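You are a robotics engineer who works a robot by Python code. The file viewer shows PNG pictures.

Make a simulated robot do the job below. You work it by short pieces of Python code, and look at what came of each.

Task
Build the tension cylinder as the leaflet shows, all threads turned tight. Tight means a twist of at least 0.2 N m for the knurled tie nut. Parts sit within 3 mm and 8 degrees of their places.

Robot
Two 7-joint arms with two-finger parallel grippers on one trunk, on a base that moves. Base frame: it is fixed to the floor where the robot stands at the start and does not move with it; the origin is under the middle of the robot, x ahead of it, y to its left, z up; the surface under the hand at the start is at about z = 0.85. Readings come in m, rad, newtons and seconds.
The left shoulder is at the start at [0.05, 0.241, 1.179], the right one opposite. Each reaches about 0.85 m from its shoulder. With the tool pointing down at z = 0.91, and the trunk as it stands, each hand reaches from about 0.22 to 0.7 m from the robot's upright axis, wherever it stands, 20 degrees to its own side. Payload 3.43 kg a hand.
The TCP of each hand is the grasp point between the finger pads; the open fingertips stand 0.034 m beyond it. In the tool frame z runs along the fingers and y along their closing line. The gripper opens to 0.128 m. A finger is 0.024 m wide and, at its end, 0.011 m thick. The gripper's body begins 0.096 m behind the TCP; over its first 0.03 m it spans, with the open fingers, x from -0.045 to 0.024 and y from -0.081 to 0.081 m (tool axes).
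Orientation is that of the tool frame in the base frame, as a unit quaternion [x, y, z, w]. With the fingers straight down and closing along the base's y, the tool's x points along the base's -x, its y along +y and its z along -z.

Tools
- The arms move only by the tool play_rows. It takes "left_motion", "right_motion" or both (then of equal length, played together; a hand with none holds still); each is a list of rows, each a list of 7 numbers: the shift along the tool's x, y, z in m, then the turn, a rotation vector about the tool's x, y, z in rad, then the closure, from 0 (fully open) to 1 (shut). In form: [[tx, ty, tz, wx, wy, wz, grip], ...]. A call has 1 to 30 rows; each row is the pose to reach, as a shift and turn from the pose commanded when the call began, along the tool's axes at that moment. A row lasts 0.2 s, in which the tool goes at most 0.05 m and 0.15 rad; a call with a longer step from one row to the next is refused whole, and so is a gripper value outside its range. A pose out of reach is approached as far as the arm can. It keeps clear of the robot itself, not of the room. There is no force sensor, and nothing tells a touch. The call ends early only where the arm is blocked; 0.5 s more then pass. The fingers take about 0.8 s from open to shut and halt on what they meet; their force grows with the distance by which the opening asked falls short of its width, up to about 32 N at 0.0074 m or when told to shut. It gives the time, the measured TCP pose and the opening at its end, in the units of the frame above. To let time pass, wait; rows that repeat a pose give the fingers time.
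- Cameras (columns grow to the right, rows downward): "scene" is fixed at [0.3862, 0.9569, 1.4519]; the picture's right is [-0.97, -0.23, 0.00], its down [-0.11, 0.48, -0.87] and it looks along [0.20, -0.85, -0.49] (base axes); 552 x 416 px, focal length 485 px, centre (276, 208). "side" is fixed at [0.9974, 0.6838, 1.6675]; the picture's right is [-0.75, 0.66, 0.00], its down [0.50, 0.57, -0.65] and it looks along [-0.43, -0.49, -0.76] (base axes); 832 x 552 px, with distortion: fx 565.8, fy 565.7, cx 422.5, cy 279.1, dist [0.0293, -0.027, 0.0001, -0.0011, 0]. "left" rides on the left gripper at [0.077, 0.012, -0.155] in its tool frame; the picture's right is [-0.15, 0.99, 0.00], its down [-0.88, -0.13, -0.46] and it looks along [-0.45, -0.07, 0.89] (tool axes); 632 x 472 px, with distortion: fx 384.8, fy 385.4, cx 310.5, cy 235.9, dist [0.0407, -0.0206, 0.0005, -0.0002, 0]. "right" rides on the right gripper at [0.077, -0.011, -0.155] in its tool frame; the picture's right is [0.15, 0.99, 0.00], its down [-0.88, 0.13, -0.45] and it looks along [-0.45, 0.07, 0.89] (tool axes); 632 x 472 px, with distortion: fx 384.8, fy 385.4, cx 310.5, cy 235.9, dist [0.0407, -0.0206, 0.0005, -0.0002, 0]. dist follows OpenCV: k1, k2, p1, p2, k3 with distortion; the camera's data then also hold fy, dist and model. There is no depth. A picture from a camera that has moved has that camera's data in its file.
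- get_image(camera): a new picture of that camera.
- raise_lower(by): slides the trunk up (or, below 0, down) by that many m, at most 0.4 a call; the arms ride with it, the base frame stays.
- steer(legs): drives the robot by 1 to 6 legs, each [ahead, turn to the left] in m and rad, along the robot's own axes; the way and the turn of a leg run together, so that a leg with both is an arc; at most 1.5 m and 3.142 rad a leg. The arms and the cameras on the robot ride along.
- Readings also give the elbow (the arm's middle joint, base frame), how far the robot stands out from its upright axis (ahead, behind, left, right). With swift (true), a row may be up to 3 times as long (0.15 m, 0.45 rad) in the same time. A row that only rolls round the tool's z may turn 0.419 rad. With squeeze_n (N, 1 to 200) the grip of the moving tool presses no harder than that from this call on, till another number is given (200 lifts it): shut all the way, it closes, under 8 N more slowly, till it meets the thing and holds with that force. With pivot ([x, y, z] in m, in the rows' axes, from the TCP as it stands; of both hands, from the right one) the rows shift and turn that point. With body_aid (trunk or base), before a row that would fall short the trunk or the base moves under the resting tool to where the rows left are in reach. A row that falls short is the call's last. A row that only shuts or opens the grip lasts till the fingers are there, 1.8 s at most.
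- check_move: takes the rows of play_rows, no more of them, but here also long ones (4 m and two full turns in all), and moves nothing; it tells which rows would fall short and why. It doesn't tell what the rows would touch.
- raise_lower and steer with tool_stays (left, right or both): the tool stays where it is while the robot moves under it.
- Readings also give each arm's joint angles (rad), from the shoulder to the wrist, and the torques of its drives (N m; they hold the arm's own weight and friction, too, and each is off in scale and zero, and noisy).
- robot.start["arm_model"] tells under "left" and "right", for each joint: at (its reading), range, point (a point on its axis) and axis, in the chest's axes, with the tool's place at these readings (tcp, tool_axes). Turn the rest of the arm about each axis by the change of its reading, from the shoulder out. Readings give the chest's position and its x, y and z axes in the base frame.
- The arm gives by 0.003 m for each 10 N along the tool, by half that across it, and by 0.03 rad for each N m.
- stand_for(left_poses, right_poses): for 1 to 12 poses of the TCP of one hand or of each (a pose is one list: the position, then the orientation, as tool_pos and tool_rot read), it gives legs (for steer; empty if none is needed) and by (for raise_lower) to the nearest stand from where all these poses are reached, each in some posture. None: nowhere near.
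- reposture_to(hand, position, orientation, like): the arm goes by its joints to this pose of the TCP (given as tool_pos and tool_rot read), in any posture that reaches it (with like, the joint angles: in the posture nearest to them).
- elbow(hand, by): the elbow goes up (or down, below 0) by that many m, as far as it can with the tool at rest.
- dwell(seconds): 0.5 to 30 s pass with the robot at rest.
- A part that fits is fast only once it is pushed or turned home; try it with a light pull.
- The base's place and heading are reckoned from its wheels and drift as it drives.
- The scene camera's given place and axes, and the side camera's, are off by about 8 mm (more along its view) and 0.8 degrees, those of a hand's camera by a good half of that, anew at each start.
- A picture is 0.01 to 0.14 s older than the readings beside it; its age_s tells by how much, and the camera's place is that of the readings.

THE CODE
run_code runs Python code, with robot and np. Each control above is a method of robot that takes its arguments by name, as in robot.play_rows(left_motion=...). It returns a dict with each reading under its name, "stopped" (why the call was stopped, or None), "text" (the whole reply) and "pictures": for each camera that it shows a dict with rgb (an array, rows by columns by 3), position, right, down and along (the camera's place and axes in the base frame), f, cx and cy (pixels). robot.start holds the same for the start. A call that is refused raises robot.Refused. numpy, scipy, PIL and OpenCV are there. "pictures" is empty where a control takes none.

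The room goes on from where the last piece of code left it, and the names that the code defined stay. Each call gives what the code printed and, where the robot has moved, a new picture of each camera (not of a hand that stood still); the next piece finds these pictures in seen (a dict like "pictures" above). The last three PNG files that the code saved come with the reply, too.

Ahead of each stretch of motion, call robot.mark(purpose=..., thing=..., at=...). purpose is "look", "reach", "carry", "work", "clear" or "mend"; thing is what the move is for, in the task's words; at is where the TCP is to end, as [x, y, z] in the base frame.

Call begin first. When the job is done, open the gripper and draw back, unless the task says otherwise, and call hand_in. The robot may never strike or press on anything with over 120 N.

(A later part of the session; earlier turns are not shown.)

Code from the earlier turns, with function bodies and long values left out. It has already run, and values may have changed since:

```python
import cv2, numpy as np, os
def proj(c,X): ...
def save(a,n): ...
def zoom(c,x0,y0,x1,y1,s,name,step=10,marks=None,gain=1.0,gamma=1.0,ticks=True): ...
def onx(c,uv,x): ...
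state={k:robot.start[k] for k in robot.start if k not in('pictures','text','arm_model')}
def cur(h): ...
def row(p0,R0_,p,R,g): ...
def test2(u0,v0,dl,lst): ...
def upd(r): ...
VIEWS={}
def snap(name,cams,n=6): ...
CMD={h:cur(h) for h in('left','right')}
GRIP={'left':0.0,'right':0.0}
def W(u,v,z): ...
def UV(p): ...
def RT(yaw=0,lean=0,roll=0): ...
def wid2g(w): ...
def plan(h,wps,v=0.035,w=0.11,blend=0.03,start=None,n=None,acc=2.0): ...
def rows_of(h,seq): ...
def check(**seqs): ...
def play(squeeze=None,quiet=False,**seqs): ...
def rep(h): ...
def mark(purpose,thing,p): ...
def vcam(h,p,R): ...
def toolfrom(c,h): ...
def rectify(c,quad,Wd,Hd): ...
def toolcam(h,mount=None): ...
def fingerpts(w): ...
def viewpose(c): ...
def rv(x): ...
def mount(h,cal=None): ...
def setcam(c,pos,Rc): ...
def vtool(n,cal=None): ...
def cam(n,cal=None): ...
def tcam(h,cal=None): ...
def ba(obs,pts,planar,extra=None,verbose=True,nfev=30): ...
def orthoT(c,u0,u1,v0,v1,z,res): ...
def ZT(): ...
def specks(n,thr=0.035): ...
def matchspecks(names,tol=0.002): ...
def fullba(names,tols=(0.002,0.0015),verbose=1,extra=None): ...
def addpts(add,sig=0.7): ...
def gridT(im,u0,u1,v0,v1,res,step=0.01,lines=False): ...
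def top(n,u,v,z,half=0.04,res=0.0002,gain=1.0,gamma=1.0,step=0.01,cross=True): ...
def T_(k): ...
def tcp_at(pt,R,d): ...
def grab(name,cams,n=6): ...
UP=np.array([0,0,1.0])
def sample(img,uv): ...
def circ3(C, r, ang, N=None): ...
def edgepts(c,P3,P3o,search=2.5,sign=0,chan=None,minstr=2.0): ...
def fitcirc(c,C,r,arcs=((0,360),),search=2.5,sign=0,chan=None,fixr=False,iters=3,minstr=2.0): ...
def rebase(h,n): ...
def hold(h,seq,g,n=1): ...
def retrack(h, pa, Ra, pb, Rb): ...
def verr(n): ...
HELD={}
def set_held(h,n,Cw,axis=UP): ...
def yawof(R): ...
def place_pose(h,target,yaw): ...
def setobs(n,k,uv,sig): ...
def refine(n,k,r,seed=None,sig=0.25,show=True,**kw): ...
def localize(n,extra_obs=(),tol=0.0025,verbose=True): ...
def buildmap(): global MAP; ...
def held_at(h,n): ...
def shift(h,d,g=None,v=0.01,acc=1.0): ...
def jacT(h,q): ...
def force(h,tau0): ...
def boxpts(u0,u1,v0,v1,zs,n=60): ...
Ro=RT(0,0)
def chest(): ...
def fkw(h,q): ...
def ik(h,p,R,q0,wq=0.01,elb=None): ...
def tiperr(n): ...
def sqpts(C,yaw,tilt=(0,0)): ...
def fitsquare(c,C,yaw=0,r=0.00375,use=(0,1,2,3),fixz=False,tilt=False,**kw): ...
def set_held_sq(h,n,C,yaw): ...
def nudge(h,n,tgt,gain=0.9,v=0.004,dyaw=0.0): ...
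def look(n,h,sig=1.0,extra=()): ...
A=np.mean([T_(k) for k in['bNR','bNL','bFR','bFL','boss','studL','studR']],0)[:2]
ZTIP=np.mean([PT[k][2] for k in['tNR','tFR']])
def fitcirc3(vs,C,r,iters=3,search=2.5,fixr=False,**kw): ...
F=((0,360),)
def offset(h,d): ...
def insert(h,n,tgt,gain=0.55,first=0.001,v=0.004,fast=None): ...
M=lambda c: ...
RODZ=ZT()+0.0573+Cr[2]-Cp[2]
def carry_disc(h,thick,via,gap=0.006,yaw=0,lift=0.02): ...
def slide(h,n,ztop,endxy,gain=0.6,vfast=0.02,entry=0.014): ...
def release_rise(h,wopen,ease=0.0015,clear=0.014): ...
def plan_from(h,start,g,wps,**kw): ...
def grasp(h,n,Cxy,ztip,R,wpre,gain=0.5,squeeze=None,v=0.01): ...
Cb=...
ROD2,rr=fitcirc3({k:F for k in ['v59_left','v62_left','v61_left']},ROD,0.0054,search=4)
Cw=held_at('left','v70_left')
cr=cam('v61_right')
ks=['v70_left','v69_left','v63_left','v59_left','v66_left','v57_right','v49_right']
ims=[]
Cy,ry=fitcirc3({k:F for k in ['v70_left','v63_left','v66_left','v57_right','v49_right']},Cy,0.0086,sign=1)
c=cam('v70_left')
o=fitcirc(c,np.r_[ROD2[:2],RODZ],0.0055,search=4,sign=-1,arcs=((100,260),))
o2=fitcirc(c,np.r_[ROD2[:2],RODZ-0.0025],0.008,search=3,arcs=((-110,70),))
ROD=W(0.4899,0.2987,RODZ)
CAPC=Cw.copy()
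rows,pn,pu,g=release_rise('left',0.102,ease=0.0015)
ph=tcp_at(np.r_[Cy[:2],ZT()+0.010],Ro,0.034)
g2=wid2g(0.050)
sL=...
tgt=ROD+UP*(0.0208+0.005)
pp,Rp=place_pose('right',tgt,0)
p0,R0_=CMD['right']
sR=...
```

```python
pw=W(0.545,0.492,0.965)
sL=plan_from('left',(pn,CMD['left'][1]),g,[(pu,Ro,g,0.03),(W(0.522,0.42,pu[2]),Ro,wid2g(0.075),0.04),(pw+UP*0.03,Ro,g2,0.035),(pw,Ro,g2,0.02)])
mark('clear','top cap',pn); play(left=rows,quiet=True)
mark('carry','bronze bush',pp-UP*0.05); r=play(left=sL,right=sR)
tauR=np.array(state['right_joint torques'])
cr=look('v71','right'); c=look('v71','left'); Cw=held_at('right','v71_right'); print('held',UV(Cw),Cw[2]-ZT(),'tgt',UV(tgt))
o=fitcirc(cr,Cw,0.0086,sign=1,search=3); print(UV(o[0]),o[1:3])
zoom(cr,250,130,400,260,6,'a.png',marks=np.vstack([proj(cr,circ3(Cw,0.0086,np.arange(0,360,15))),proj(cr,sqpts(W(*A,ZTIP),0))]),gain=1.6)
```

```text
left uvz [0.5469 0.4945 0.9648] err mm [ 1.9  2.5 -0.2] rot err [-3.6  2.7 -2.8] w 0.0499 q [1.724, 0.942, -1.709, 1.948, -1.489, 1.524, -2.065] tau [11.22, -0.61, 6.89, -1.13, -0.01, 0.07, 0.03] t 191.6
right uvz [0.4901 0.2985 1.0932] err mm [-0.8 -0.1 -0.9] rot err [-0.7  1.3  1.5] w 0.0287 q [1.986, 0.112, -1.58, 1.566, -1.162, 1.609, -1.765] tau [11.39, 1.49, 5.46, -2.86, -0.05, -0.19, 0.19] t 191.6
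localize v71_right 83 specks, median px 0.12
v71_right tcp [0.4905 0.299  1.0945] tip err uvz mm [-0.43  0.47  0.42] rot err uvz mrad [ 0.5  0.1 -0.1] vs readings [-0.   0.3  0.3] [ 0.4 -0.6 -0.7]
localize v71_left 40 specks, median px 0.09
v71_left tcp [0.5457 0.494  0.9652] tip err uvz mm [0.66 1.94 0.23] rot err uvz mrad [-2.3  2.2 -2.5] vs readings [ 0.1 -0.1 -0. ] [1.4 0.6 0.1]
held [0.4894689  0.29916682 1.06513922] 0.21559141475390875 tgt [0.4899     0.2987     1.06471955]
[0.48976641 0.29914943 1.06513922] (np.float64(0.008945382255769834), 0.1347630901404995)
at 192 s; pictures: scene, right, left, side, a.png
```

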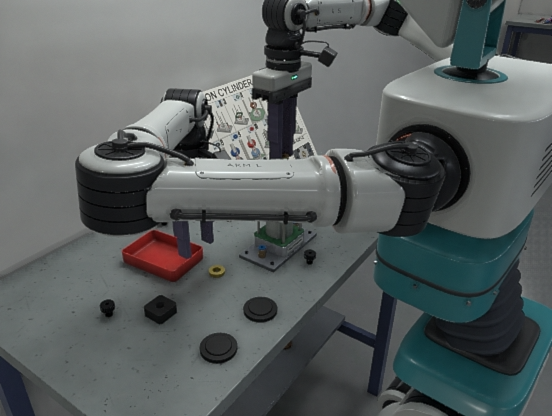

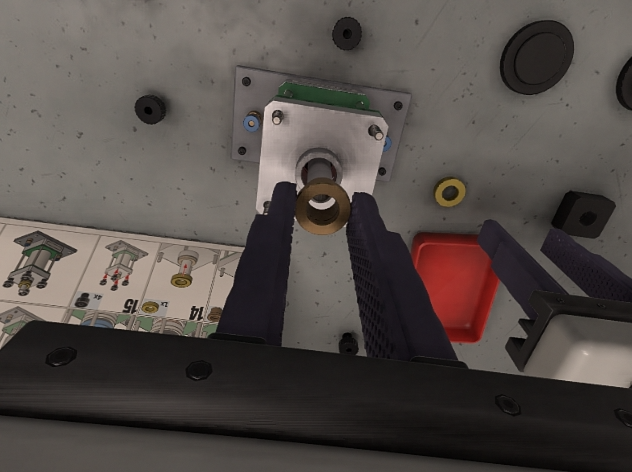

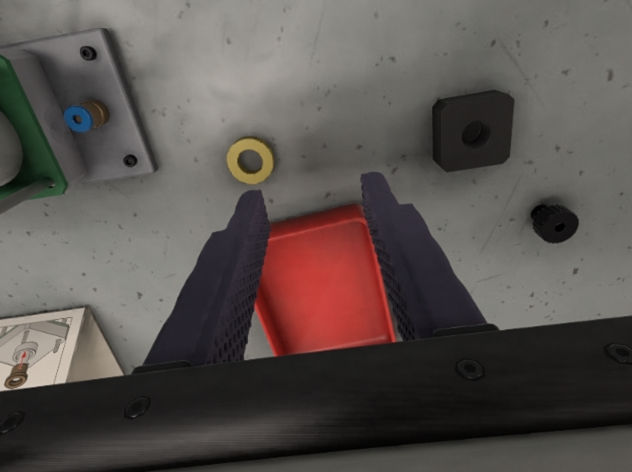

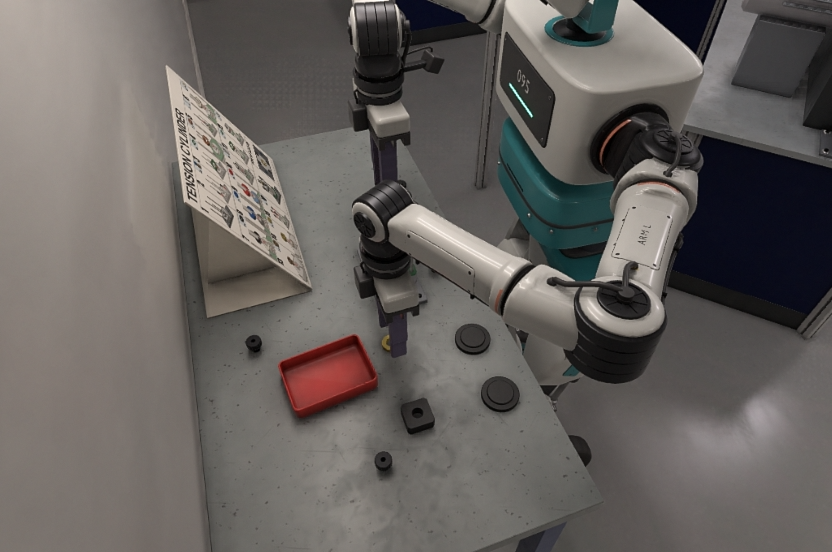

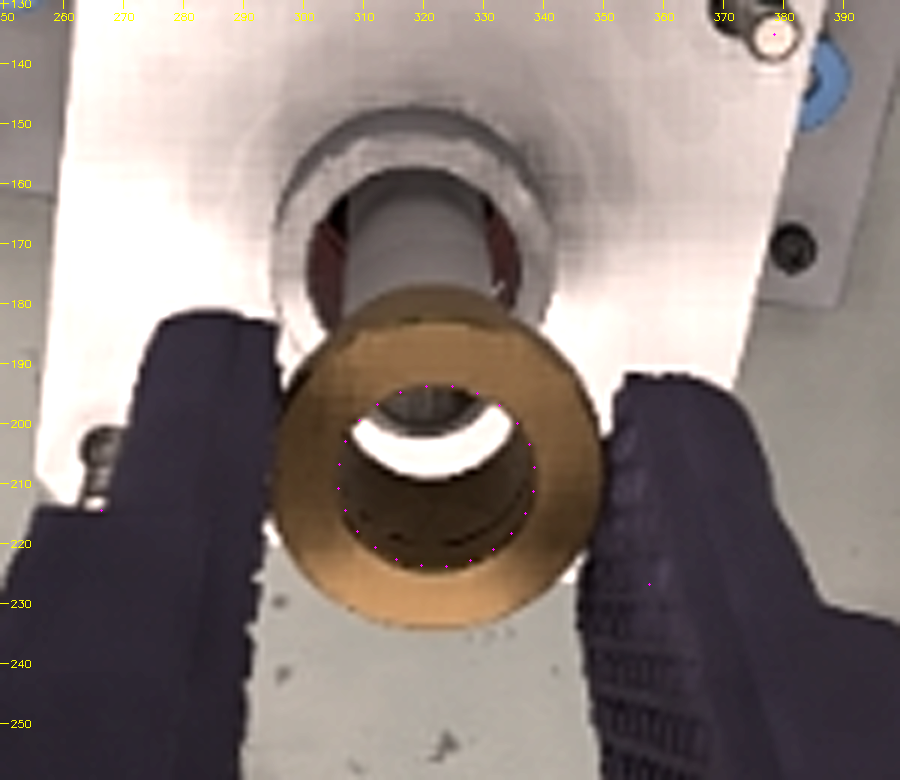

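```python
BOSS,rB=fitcirc3({'v70_left':((90,270),),'v71_right':((90,270),),'v69_left':((90,270),)},np.r_[CAPC[:2],ZT()+0.153],0.0115,sign=1) if False else (None,None)
for k in ['v65_left','v66_left']:
    cc=cam(k); Cq=held_at('left',k)
    for dz in [0.011,0.012,0.013]:
        o=fitcirc(cc,Cq+UP*dz,0.0116,search=3,sign=1); print(k,dz,UV(o[0]-Cq).round(4),round(o[1]*1000,2),round(o[2],2))
cr=cam('v71_right'); o=fitcirc(cr,np.r_[CAPC[:2],ZT()+0.1532],0.0116,arcs=((80,280),),sign=1); print(UV(o[0]),o[1:3])
BOSS=np.r_[CAPC[:2],ZT()+0.1532]
p0,R0_=CMD['right']; H=Cw[2]-(BOSS[2]+0.0208+0.002); d=np.r_[(ROD-Cw)[:2],0]*0.6; d2=np.r_[(BOSS-Cw)[:2],0]*0.75
s=plan('right',[(p0+d-UP*0.002,R0_,None,0.002),(p0+d-UP*0.014,R0_,None,0.004),(p0+d2-UP*(H-0.004),R0_,None,0.008),(p0+d2-UP*H,R0_,None,0.004)],acc=1.5)
mark('carry','bronze bush',s[-1][0]-UP*0.018); r=play(right=s)
cr=look('v72','right'); Cw=held_at('right','v72_right'); print('held',UV(Cw),Cw[2]-ZT(),'boss',UV(BOSS),force('right',tauR))
zoom(cr,250,130,400,260,6,'a.png',marks=np.vstack([proj(cr,circ3(Cw,0.015,np.arange(0,360,15))),proj(cr,sqpts(W(*A,ZTIP),0))]),gain=1.6)
```

```text
v65_left 0.011 [ 0.0002 -0.0001  0.011 ] 11.62 0.21
v65_left 0.012 [ 0.0003 -0.      0.012 ] 12.02 0.17
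v65_left 0.013 [-0.0002  0.0002  0.013 ] 11.95 0.17
v66_left 0.011 [0.0006 0.     0.011 ] 12.03 0.13
v66_left 0.012 [0.0001 0.0001 0.012 ] 11.95 0.13
v66_left 0.013 [-0.0004  0.0002  0.013 ] 11.88 0.13
[0.49191293 0.29826716 1.0027478 ] (np.float64(0.012051951936157233), 0.11975275331025574)
right uvz [0.4927 0.2991 1.0536] err mm [ 0.2  1.4 -0.9] rot err [-0.4  3.3  1.4] w 0.0287 q [1.936, 0.117, -1.644, 1.611, -1.211, 1.529, -1.752] tau [11.85, 2.27, 5.54, -2.4, -0.26, -0.23, 0.23] t 193.9
localize v72_right 75 specks, median px 0.11
v72_right tcp [0.4928 0.2985 1.0541] tip err uvz mm [ 0.19  0.83 -0.48] rot err uvz mrad [ 0.5  1.3 -0.3] vs readings [-0.2 -0.2  0.1] [ 0.7 -1.3 -1.5]
held [0.49176239 0.29867618 1.02465269] 0.17510488375621935 boss [0.49169282 0.29802624 1.0027478 ] [-0.3 -1.5  1.3]
at 194 s; pictures: scene, right, side, a.png
```

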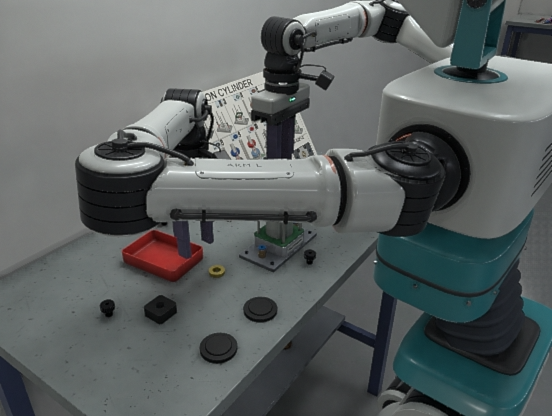

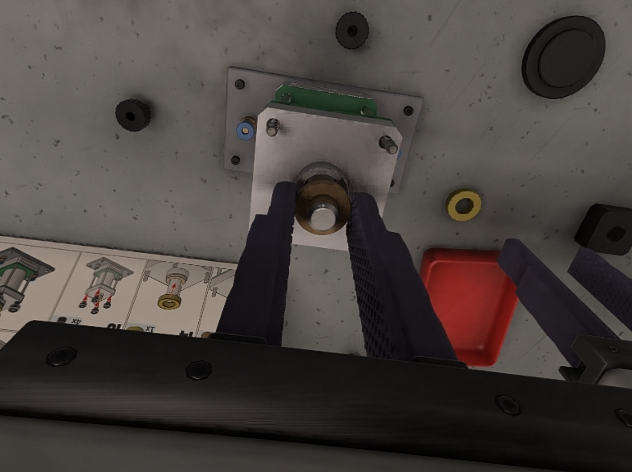

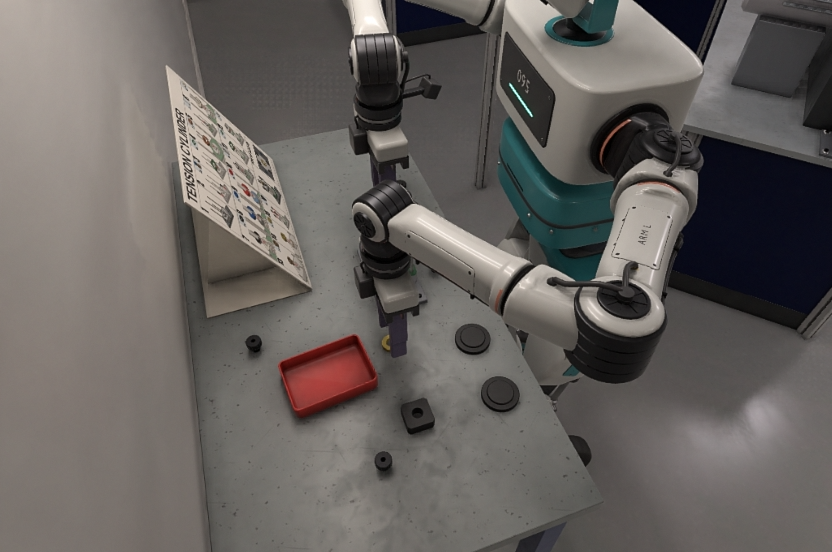

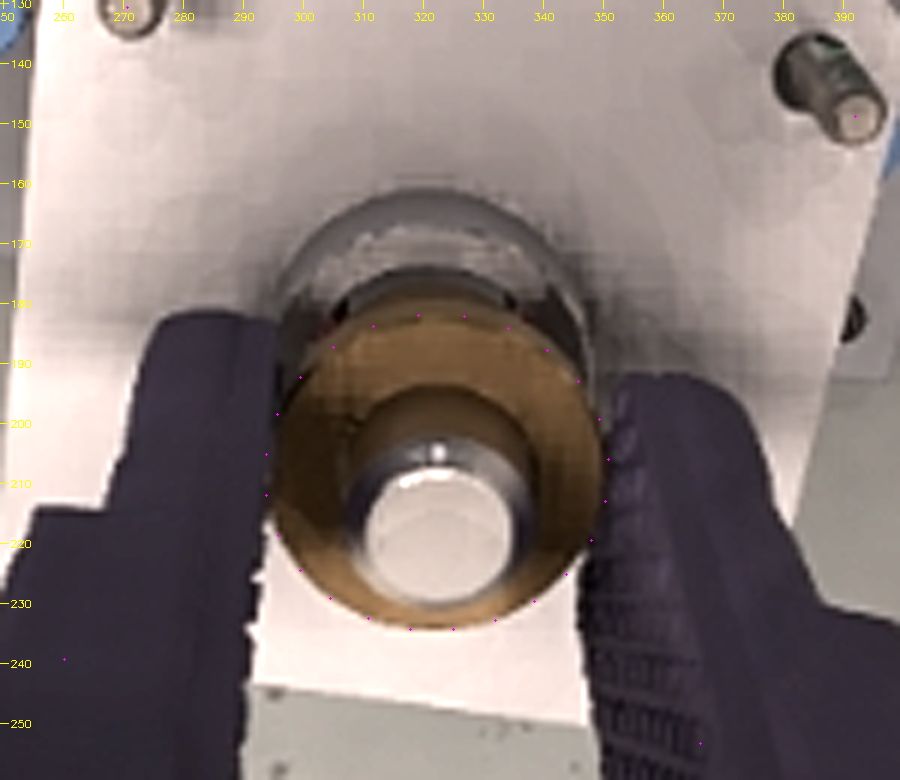

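```python
p0,R0_=CMD['right']; H=Cw[2]-(ZT()+0.1562)+0.001; d=W(0,-0.0003,0)
s=plan('right',[(p0+d-UP*0.005,R0_,None,0.002),(p0+d-UP*(H-0.004),R0_,None,0.004),(p0+d-UP*H,R0_,None,0.0025)],acc=1.0)
mark('carry','bronze bush',s[-1][0]); r=play(right=s)
cr=look('v73','right'); Cw=held_at('right','v73_right'); print('held',UV(Cw),Cw[2]-ZT(),'boss',UV(BOSS),force('right',tauR))
zoom(cr,250,130,400,280,6,'a.png',marks=np.vstack([proj(cr,circ3(Cw,0.015,np.arange(0,360,15))),proj(cr,circ3(BOSS,0.016,np.arange(90,270,15))),proj(cr,sqpts(W(*A,ZTIP),0))]),gain=1.8)
```

```text
right uvz [0.4927 0.2976 1.0369] err mm [0.1 0.2 2.3] rot err [-1.5 -2.6 -0.5] w 0.0287 q [1.911, 0.119, -1.663, 1.635, -1.243, 1.501, -1.735] tau [9.38, 0.0, 3.86, -1.4, 0.34, -0.42, 0.16] t 195.8
localize v73_right 77 specks, median px 0.11
v73_right tcp [0.4919 0.2977 1.0374] tip err uvz mm [-0.52  0.28  2.75] rot err uvz mrad [ 0.4 -3.5 -0.8] vs readings [-0.6  0.8 -0.3] [ 0.8 -0.4  0.4]
held [0.49104783 0.29782872 1.00796568] 0.1584178770516279 boss [0.49169282 0.29802624 1.0027478 ] [-2.2  0.9 -5.8]
at 196 s; pictures: scene, right, side, a.png
```

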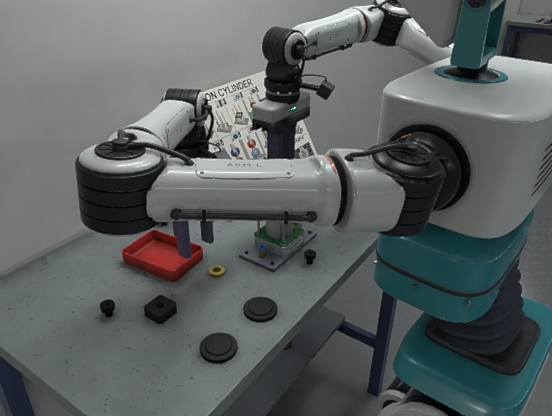

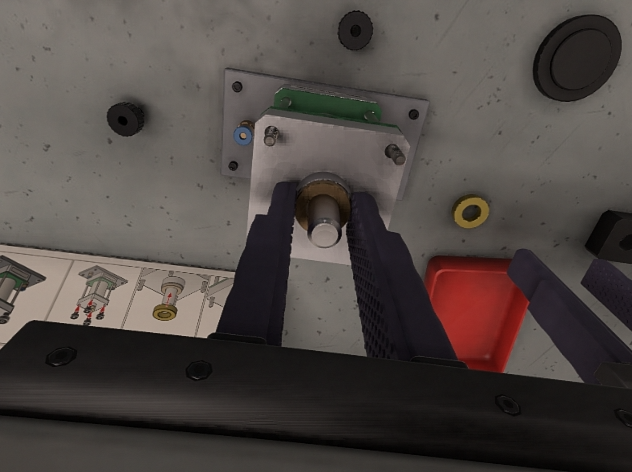

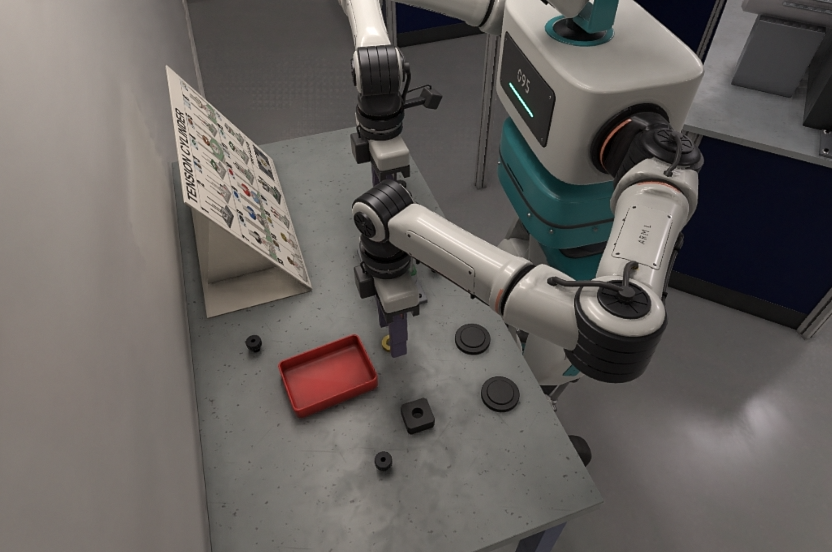

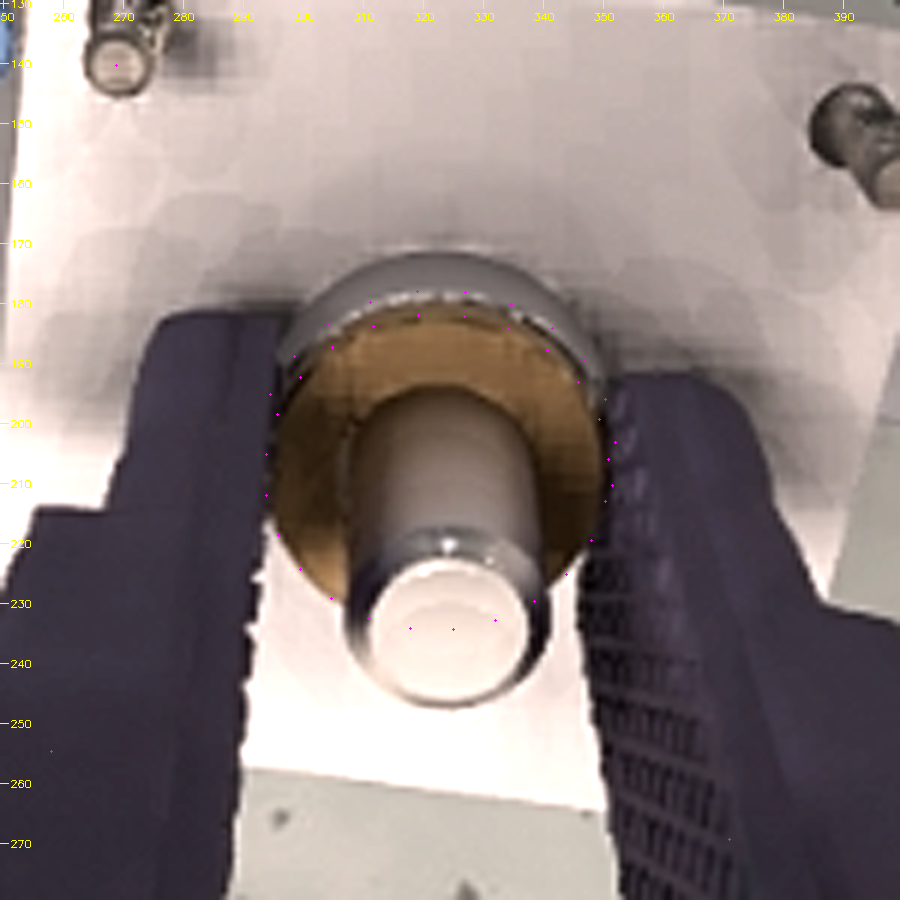

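```python
for nm in ['nutA','nutB','nutC','nutD']:
    Cn=W(*T_(nm)); print(nm,UV(Cn).round(4),round(Cn[2]-ZT(),4))
    L=[]
    for k in VIEWS:
        if k.endswith('left') or k.endswith('right'):
            cc=cam(k); u=proj(cc,Cn); dd=Cn-cc['position']; dist=np.linalg.norm(dd)
            if 20<u[0]<610 and 20<u[1]<330 and dist<0.42 and dd@cc['along']>0: L.append((round(dist,3),k,u.round().tolist(),int(np.degrees(np.arccos(-dd[2]/dist)))))
    print(sorted(L)[:22])
```

```text
nutA [0.4056 0.3107 0.875 ] 0.0255
[(np.float64(0.213), 'v26_right', [374.0, 30.0], 7), (np.float64(0.213), 'v27_right', [374.0, 30.0], 7), (np.float64(0.213), 'v7_right', [159.0, 26.0], 21), (np.float64(0.213), 'v8_right', [159.0, 25.0], 21), (np.float64(0.213), 'v9_right', [159.0, 25.0], 21), (np.float64(0.214), 'v28_right', [373.0, 26.0], 7), (np.float64(0.217), 'v25_right', [376.0, 20.0], 8), (np.float64(0.22), 'v6_right', [163.0, 28.0], 21), (np.float64(0.225), 'v5_right', [163.0, 34.0], 20), (np.float64(0.226), 'v39_right', [370.0, 31.0], 7), (np.float64(0.228), 'v21_left', [474.0, 187.0], 29), (np.float64(0.229), 'v22_left', [475.0, 188.0], 30), (np.float64(0.229), 'v38_right', [370.0, 32.0], 7), (np.float64(0.232), 'v43_right', [370.0, 31.0], 7), (np.float64(0.236), 'v15_left', [144.0, 260.0], 49), (np.float64(0.236), 'v16_left', [144.0, 260.0], 49), (np.float64(0.236), 'v47_right', [366.0, 33.0], 6), (np.float64(0.237), 'v48_right', [366.0, 34.0], 6), (np.float64(0.238), 'v49_right', [368.0, 34.0], 7), (np.float64(0.242), 'v14_left', [151.0, 248.0], 47), (np.float64(0.242), 'v29_right', [366.0, 30.0], 6), (np.float64(0.242), 'v4_right', [519.0, 323.0], 39)]
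nutB [0.4952 0.1388 0.8744] 0.0249
[(np.float64(0.242), 'v51_right', [525.0, 115.0], 28), (np.float64(0.269), 'v27_right', [36.0, 159.0], 38), (np.float64(0.27), 'v26_right', [37.0, 159.0], 38), (np.float64(0.27), 'v28_right', [35.0, 156.0], 38), (np.float64(0.271), 'v25_right', [41.0, 150.0], 37), (np.float64(0.279), 'v39_right', [49.0, 153.0], 36), (np.float64(0.281), 'v38_right', [53.0, 152.0], 36), (np.float64(0.283), 'v50_right', [490.0, 105.0], 24), (np.float64(0.284), 'v43_right', [58.0, 152.0], 35), (np.float64(0.289), 'v47_right', [59.0, 149.0], 35), (np.float64(0.289), 'v48_right', [59.0, 150.0], 35), (np.float64(0.289), 'v49_right', [63.0, 149.0], 35), (np.float64(0.293), 'v29_right', [65.0, 145.0], 34), (np.float64(0.301), 'v57_right', [76.0, 141.0], 33), (np.float64(0.307), 'v52_left', [84.0, 213.0], 38), (np.float64(0.307), 'v53_left', [82.0, 213.0], 38), (np.float64(0.328), 'v56_right', [100.0, 131.0], 30), (np.float64(0.335), 'v63_left', [105.0, 192.0], 34), (np.float64(0.343), 'v70_left', [111.0, 187.0], 33), (np.float64(0.348), 'v55_right', [116.0, 126.0], 28), (np.float64(0.348), 'v62_left', [114.0, 186.0], 33), (np.float64(0.351), 'v60_left', [115.0, 180.0], 32)]
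nutC [0.7601 0.381  0.8742] 0.0246
[(np.float64(0.212), 'v13_left', [117.0, 232.0], 47), (np.float64(0.231), 'v12_left', [136.0, 197.0], 41)]
nutD [0.6138 0.6555 0.8745] 0.0249
[(np.float64(0.313), 'v29_left', [235.0, 242.0], 30), (np.float64(0.32), 'v71_left', [559.0, 226.0], 40), (np.float64(0.372), 'v24_left', [246.0, 208.0], 24), (np.float64(0.411), 'v37_left', [468.0, 148.0], 26), (np.float64(0.411), 'v38_left', [468.0, 148.0], 26), (np.float64(0.411), 'v40_left', [468.0, 148.0], 26), (np.float64(0.411), 'v44_left', [468.0, 148.0], 26), (np.float64(0.411), 'v50_left', [468.0, 148.0], 26)]
at 196 s; pictures: none, as the robot has not moved
```

```python
def nutmarks(cc,Cn,hh=0.012,rs=0.008):
    a=np.arange(0,360,15)
    return np.vstack([proj(cc,circ3(Cn,0.0125,a)),proj(cc,circ3(Cn-UP*hh,0.0125,a[::2])),proj(cc,circ3(np.r_[Cn[:2],ZT()],rs,a[::2]))])
ims=[]
for nm,k in [('nutA','v15_left'),('nutA','v4_right'),('nutB','v27_right'),('nutB','v51_right'),('nutC','v13_left'),('nutD','v71_left')]:
    Cn=W(*T_(nm)); cc=cam(k); u=proj(cc,Cn-UP*0.01).astype(int); x0=max(u[0]-40,0)
    ims.append(zoom(cc,x0,u[1]-40,x0+80,u[1]+40,5,None,marks=nutmarks(cc,Cn),gain=2.5,gamma=0.7))
save(np.vstack([np.hstack(ims[:3]),np.hstack(ims[3:])]),'a.png')
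zoom(cam('v71_right'),0,215,240,335,5,'b.png',gain=1.6,ticks=False)
zoom(cam('v58_right'),20,230,170,335,7,'c.png',gain=1.6,ticks=False)
```

```text
at 196 s; pictures: a.png, b.png, c.png
```

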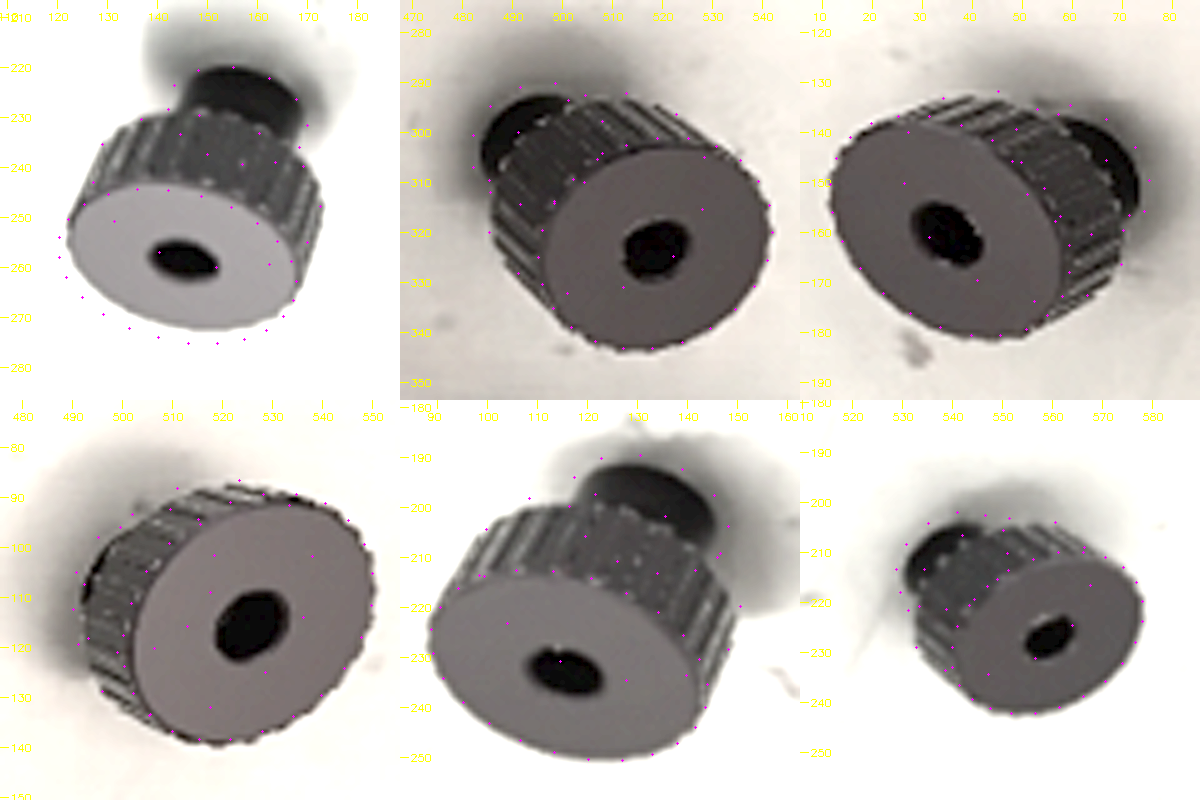

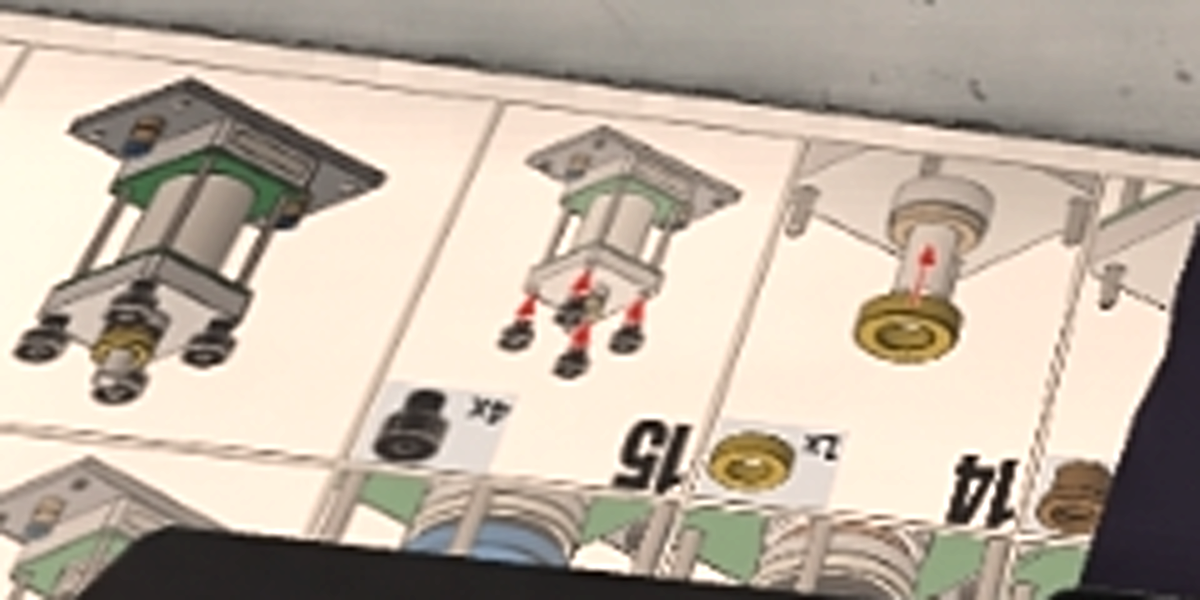

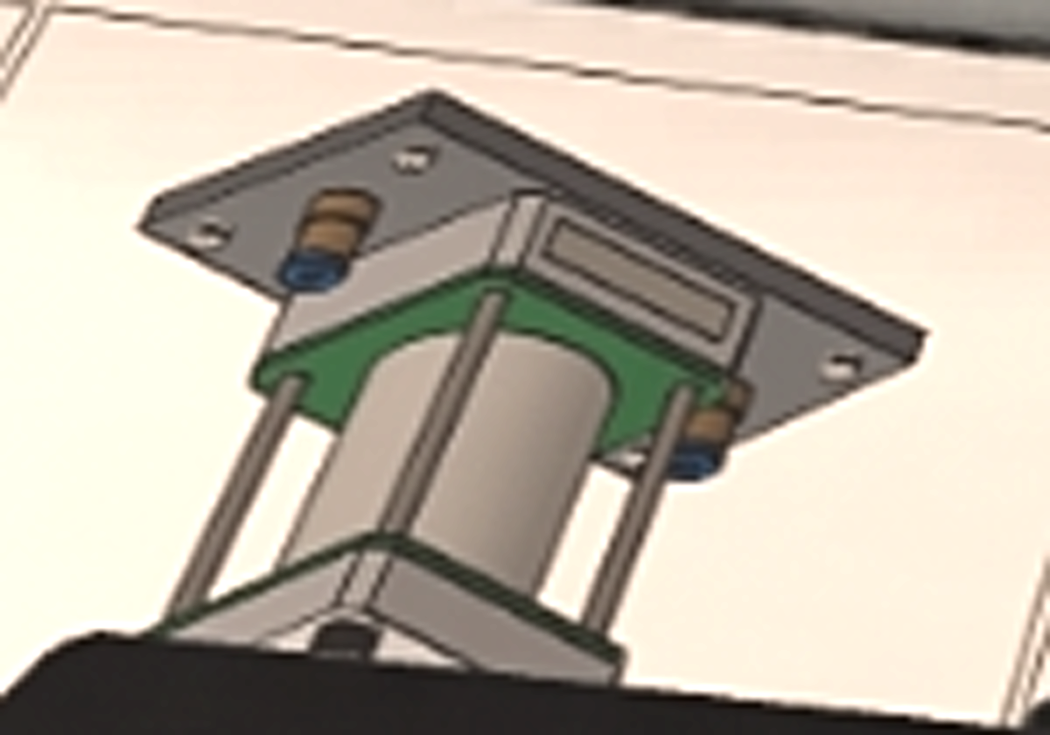

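```python
NB,rn=fitcirc3({k:F for k in ['v51_right','v27_right','v50_right','v57_right','v63_left','v73_right']},W(*T_('nutB')),0.0033,sign=1,minstr=1.0)
rows,pn,pu,g=release_rise('right',0.042,ease=0.0022)
RB=RT(30); pg=tcp_at(np.r_[NB[:2],ZT()+0.0155],RB,0.034)
sR=plan_from('right',(pn,CMD['right'][1]),g,[(pu,Ro,g,0.025),(W(0.494,0.19,pu[2]),RT(12),g,0.04),(np.r_[pg[:2],1.02],RT(24),g,0.04),(pg+UP*0.03,RB,g,0.035),(pg,RB,g,0.012)])
pl=tcp_at(np.r_[Cy[:2],ZT()+0.0022],Ro,0.034)
sL=plan('left',[(pl+UP*0.035+W(0,0.003,0),Ro,None,0.015),(pl+UP*0.012,Ro,None,0.012),(pl,Ro,None,0.005)])
sL=[(CMD['left'][0],CMD['left'][1],GRIP['left'])]*(len(sR)-len(sL))+sL
for i in range(len(sR)): print(i,UV(sL[i][0]).round(3),UV(sR[i][0]).round(3),round(yawof(sR[i][1])))
print(check(left=sL,right=sR))
```

```text
circle [0.4955 0.1389 0.8755] h 0.0259 r 3.64 e 0.13
0 [0.545 0.492 0.965] [0.493 0.297 1.043] 0
1 [0.545 0.492 0.965] [0.493 0.297 1.061] 0
2 [0.545 0.492 0.965] [0.493 0.287 1.08 ] 1
3 [0.545 0.49  0.962] [0.493 0.259 1.087] 4
4 [0.544 0.483 0.955] [0.494 0.219 1.086] 9
5 [0.542 0.474 0.945] [0.494 0.186 1.074] 14
6 [0.541 0.465 0.934] [0.495 0.16  1.047] 19
7 [0.539 0.458 0.924] [0.495 0.144 1.014] 24
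8 [0.539 0.453 0.913] [0.495 0.139 0.98 ] 27
9 [0.539 0.451 0.903] [0.495 0.139 0.947] 29
10 [0.539 0.451 0.895] [0.495 0.139 0.924] 30
11 [0.539 0.451 0.89 ] [0.495 0.139 0.911] 30
12 [0.539 0.451 0.887] [0.495 0.139 0.902] 30
13 [0.539 0.451 0.886] [0.495 0.139 0.899] 30
every row is in reach
at 196 s; pictures: scene, side
```

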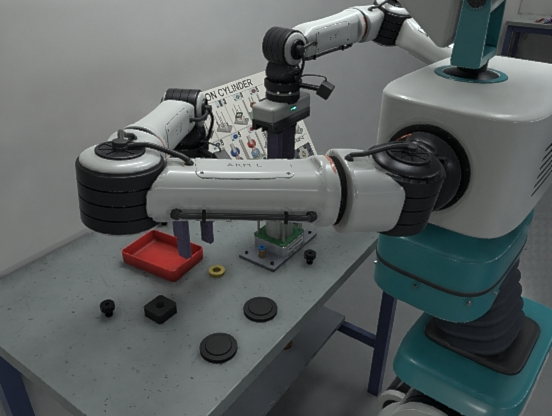

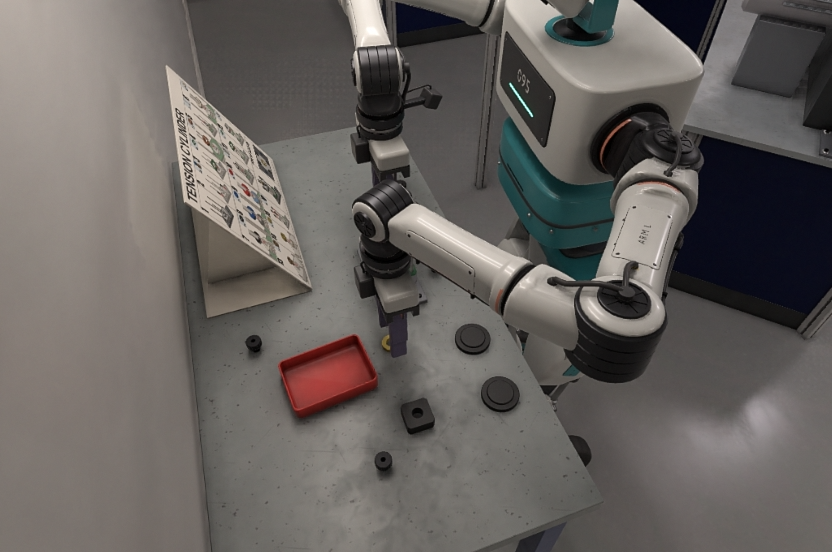

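```python
mark('clear','bronze bush',pn); play(right=rows,quiet=True)
mark('reach','yellow ring',pl); r=play(left=sL,right=sR)
cr=look('v74','right'); c=look('v74','left')
o=fitcirc(cr,NB,0.0036,sign=1,minstr=1.0,search=3); print(UV(o[0]),o[1:3]); NB2=o[0]
p,R=vtool('v74_right'); print('nut in tool',(R.T@(NB2-p)*1000).round(2))
o=fitcirc(c,Cy,0.0086,sign=1,search=3); print(UV(o[0]),o[1:3]); Cy2=o[0]
p,R=vtool('v74_left'); print('ring in tool',(R.T@(Cy2-p)*1000).round(2))
zoom(cr,260,150,390,260,7,'a.png',marks=nutmarks(cr,NB2),gain=2.5,gamma=0.8)
```

```text
left uvz [0.5384 0.4514 0.8854] err mm [-0.2  0.6 -0.3] rot err [-3.6  2.7 -2.8] w 0.0499 q [1.611, 0.81, -1.813, 1.936, -1.618, 1.36, -1.936] tau [12.09, 0.32, 6.7, -0.26, -0.01, 0.06, 0.02] t 200.4
right uvz [0.4962 0.1395 0.8988] err mm [ 0.8  0.5 -0.2] rot err [-4.1  1.7 -5.9] w 0.0416 q [1.653, 0.595, -1.813, 1.939, -1.578, 1.368, -2.405] tau [11.65, 0.13, 5.78, -0.81, 0.02, -0.12, 0.13] t 200.4
localize v74_right 41 specks, median px 0.17
v74_right tcp [0.4957 0.1392 0.9   ] tip err uvz mm [0.2  0.13 0.93] rot err uvz mrad [-4.7  0.8 -5.2] vs readings [-0.5  0.3  0.7] [-0.2  0.6  0.4]
localize v74_left 28 specks, median px 0.15
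v74_left tcp [0.5381 0.4511 0.8852] tip err uvz mm [-0.57  0.22 -0.52] rot err uvz mrad [-2.9  2.1 -2.6] vs readings [ 0.8  0.3 -0.2] [ 1.2  0.5 -0.3]
[0.49547979 0.13899133 0.8754574 ] (np.float64(0.0037901704530651946), 0.11555631579488648)
nut in tool [ 0.21  0.   24.52]
[0.53861068 0.45061704 0.85792512] (np.float64(0.00865006342543452), 0.13125769913083704)
ring in tool [-0.56 -0.4  27.3 ]
at 200 s; pictures: scene, right, left, side, a.png
```

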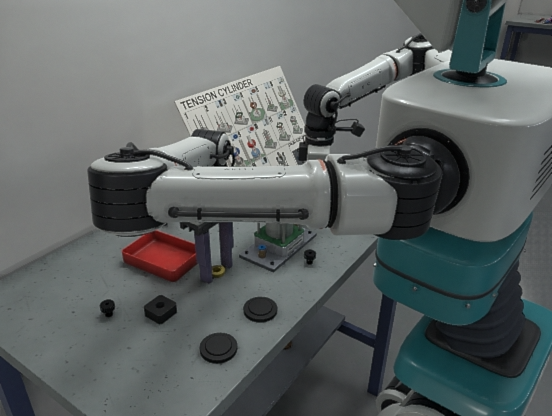

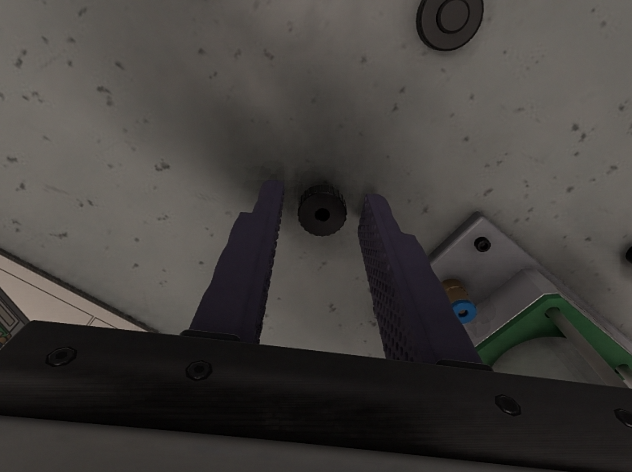

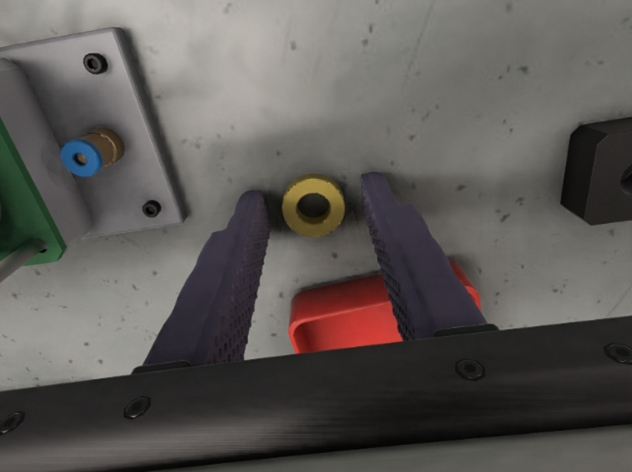

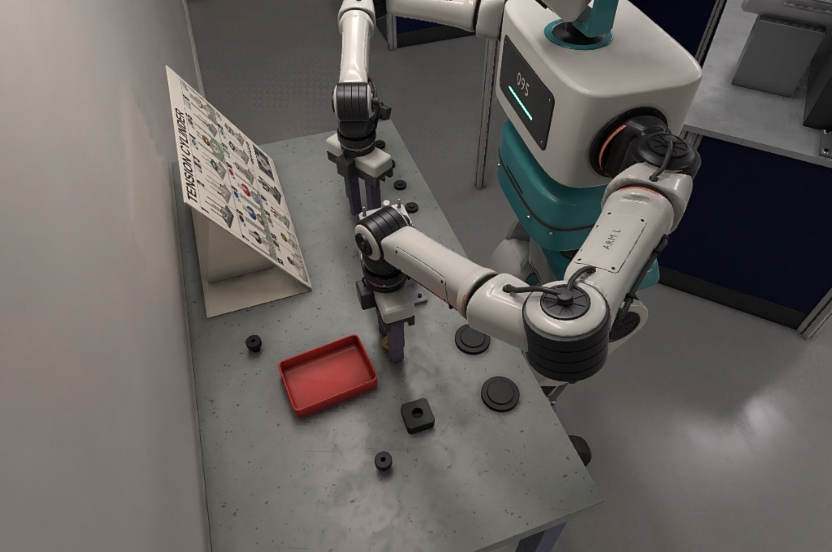

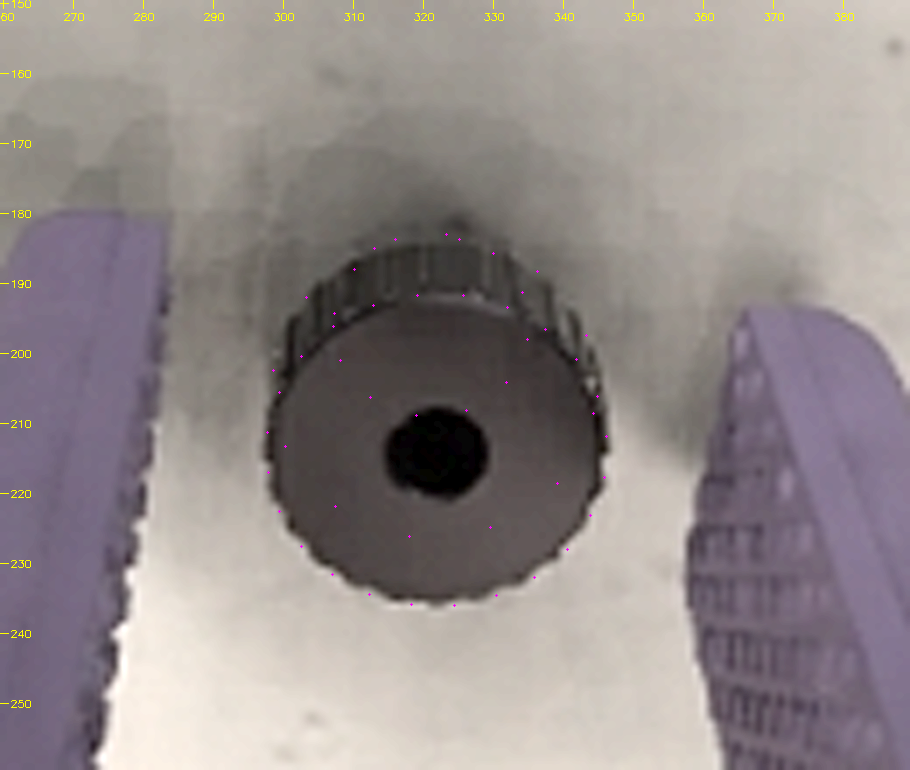

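```python
mark('reach','yellow ring',pl); r=play(left=hold('left',[],1.0),right=hold('right',[],1.0))
cr=look('v75','right'); c=look('v75','left')
o=fitcirc(cr,NB,0.0036,sign=1,minstr=1.0,search=3); print(UV(o[0]),o[1:3]); set_held('right','v75_right',o[0]); print(HELD['right']['pt']*1000)
o=fitcirc(c,Cy,0.0086,sign=1,search=3); print(UV(o[0]),o[1:3]); set_held('left','v75_left',o[0]); print(HELD['left']['pt']*1000)
tgt=np.r_[W(0.4910,0.2981,0)[:2],RODZ+0.0084+0.005]; pp,Rp=place_pose('left',tgt,0); p0,R0_=CMD['left']
sL=plan('left',[(p0+UP*0.015,R0_,1.0,0.01),(p0+UP*0.13+W(-0.005,-0.005,0),Rp,1.0,0.035),(W(0.522,0.41,pp[2]+0.016),Rp,1.0,0.035),(pp+UP*0.016+W(0.004,0.012,0),Rp,1.0,0.03),(pp+UP*0.010,Rp,1.0,0.015),(pp,Rp,1.0,0.008)])
p1,R1=CMD['right']; pwR=W(0.51,0.085,1.045)
sR=plan('right',[(p1+UP*0.015,R1,1.0,0.008),(pwR,RT(35),1.0,0.022)])
for i in range(max(len(sL),len(sR))): print(i,UV(sL[min(i,len(sL)-1)][0]).round(3),UV(sR[min(i,len(sR)-1)][0]).round(3))
print(check(left=sL+[sL[-1]]*(len(sR)-len(sL)),right=sR+[sR[-1]]*(len(sL)-len(sR))))
```

```text
left uvz [0.5385 0.4515 0.8854] err mm [-0.1  0.7 -0.3] rot err [-3.6  2.7 -2.8] w 0.0309 q [1.611, 0.81, -1.813, 1.936, -1.618, 1.36, -1.936] tau [11.85, -0.1, 6.9, -0.36, -0.03, 0.08, 0.01] t 201.4
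right uvz [0.4961 0.139  0.8988] err mm [ 0.6  0.1 -0.2] rot err [-4.  -0.3  2.1] w 0.0234 q [1.653, 0.593, -1.812, 1.941, -1.578, 1.368, -2.409] tau [11.48, -0.63, 5.85, -0.35, 0.01, -0.2, 0.16] t 201.4
localize v75_right 41 specks, median px 0.15
v75_right tcp [0.4953 0.1398 0.9   ] tip err uvz mm [-0.14  0.7   0.98] rot err uvz mrad [-4.7  0.5  1.3] vs readings [-0.9  0.7  0.3] [-1.   1.2 -0.2]
localize v75_left 27 specks, median px 0.15
v75_left tcp [0.5382 0.4512 0.8852] tip err uvz mm [-0.53  0.28 -0.5 ] rot err uvz mrad [-2.9  2.2 -2.4] vs readings [ 0.7  0.2 -0.2] [ 1.3  0.5 -0.2]
[0.4949408  0.13956493 0.8754574 ] (np.float64(0.003756843776635187), 0.15981609019526188)
[ 0.38305444  0.11305186 24.57508642]
[0.53867848 0.45099233 0.85792512] (np.float64(0.008610109107915464), 0.16348624034987796)
[-0.58267016 -0.08873751 27.31743921]
0 [0.539 0.451 0.888] [0.495 0.139 0.901]
1 [0.539 0.451 0.897] [0.495 0.139 0.906]
2 [0.538 0.45  0.92 ] [0.496 0.137 0.917]
3 [0.536 0.449 0.953] [0.497 0.131 0.932]
4 [0.535 0.447 0.987] [0.5   0.124 0.951]
5 [0.532 0.441 1.021] [0.502 0.116 0.97 ]
6 [0.528 0.429 1.053] [0.504 0.108 0.989]
7 [0.523 0.413 1.081] [0.506 0.1   1.008]
8 [0.517 0.391 1.094] [0.508 0.092 1.027]
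9 [0.509 0.362 1.096] [0.509 0.087 1.04 ]
10 [0.501 0.334 1.096] [0.51  0.085 1.045]
11 [0.494 0.311 1.093] [0.51  0.085 1.045]
12 [0.491 0.3   1.087] [0.51  0.085 1.045]
13 [0.49  0.298 1.082] [0.51  0.085 1.045]
14 [0.49  0.298 1.08 ] [0.51  0.085 1.045]
every row is in reach
at 201 s; pictures: scene, right, left, side
```

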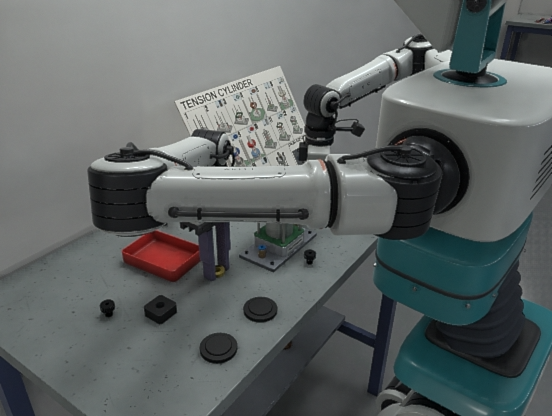

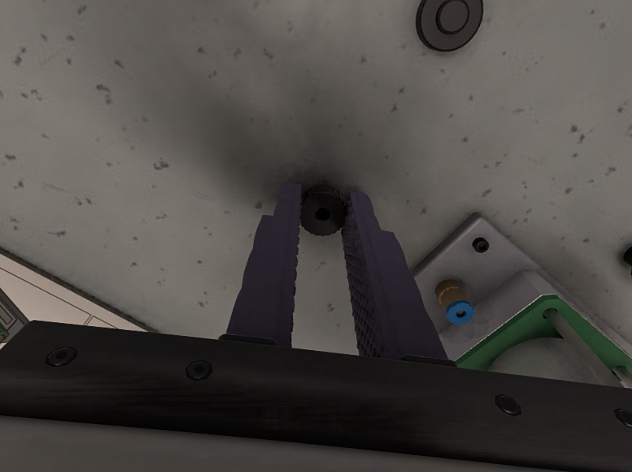

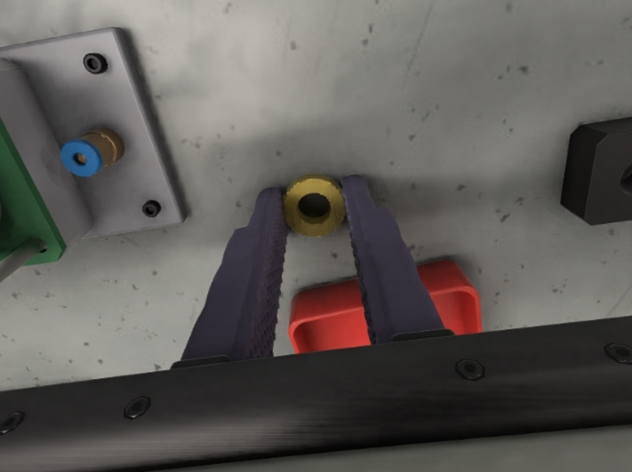

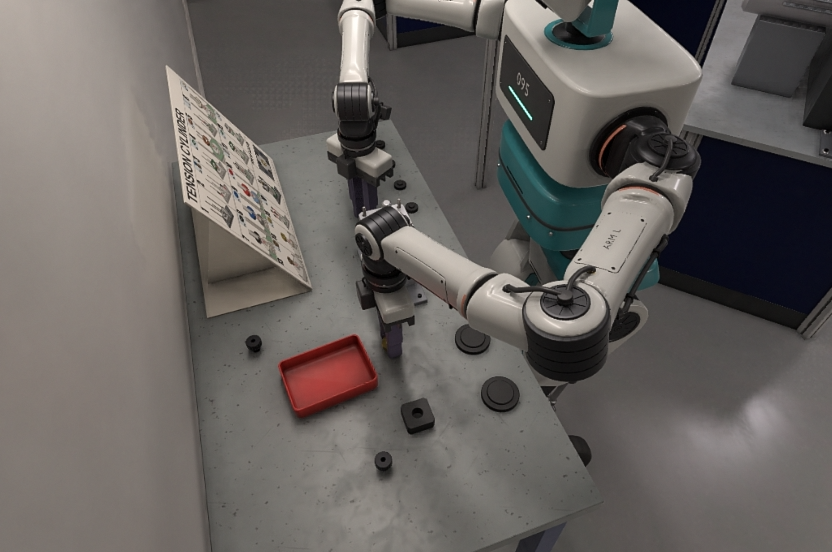

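```python
mark('carry','yellow ring',pp-UP*0.038); r=play(left=sL,right=sR)
tauL=np.array(state['left_joint torques'])
c=look('v76','left'); cr=look('v76','right'); Cw=held_at('left','v76_left'); print('held',UV(Cw),Cw[2]-ZT(),'tgt',UV(tgt))
o=fitcirc(c,Cw,0.016,arcs=((120,240),(-60,60)),search=3); print(UV(o[0]),o[1:3])
a=np.arange(0,360,15)
zoom(c,255,130,375,250,8,'a.png',marks=np.vstack([proj(c,circ3(Cw,0.016,a)),proj(c,circ3(np.r_[tgt[:2],RODZ-0.0025],0.008,a)),proj(c,circ3(BOSS+UP*0.003,0.015,a[6:19]))]),gain=1.2)
```

```text
left uvz [0.4897 0.2984 1.0791] err mm [-0.8  0.2 -0.5] rot err [-1.7 -0.3 -2.8] w 0.0309 q [1.955, 0.367, -1.569, 1.784, -1.189, 1.627, -1.634] tau [11.9, 0.54, 6.41, -2.7, -0.04, -0.01, -0.01] t 204.7
right uvz [0.5097 0.0854 1.045 ] err mm [-0.3  0.4  0. ] rot err [ 2.2 -1.7 -2.8] w 0.0234 q [1.888, 0.738, -1.635, 1.871, -1.3, 1.644, -2.697] tau [10.85, -0.69, 5.87, -1.83, -0.05, -0.17, 0.2] t 204.7
localize v76_left 96 specks, median px 0.13
v76_left tcp [0.4897 0.2988 1.0795] tip err uvz mm [-0.76  0.57 -0.18] rot err uvz mrad [-0.3 -0.8 -2.5] vs readings [ 1.2  0.1 -0.2] [ 0.6  0.1 -0.1]
localize v76_right 85 specks, median px 0.1
v76_right tcp [0.5106 0.0847 1.0456] tip err uvz mm [ 0.61 -0.28  0.56] rot err uvz mrad [ 1.2  0.8 -4.6] vs readings [ 0.1 -0.5  0.1] [-0.7 -0.2 -0.9]
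held [0.49023301 0.29867099 1.05213503] 0.20258722792852357 tgt [0.491      0.2981     1.05231955]
[0.49018636 0.29871174 1.05213503] (np.float64(0.015953724501316203), 0.2037808390646117)
at 205 s; pictures: scene, right, left, side, a.png
```

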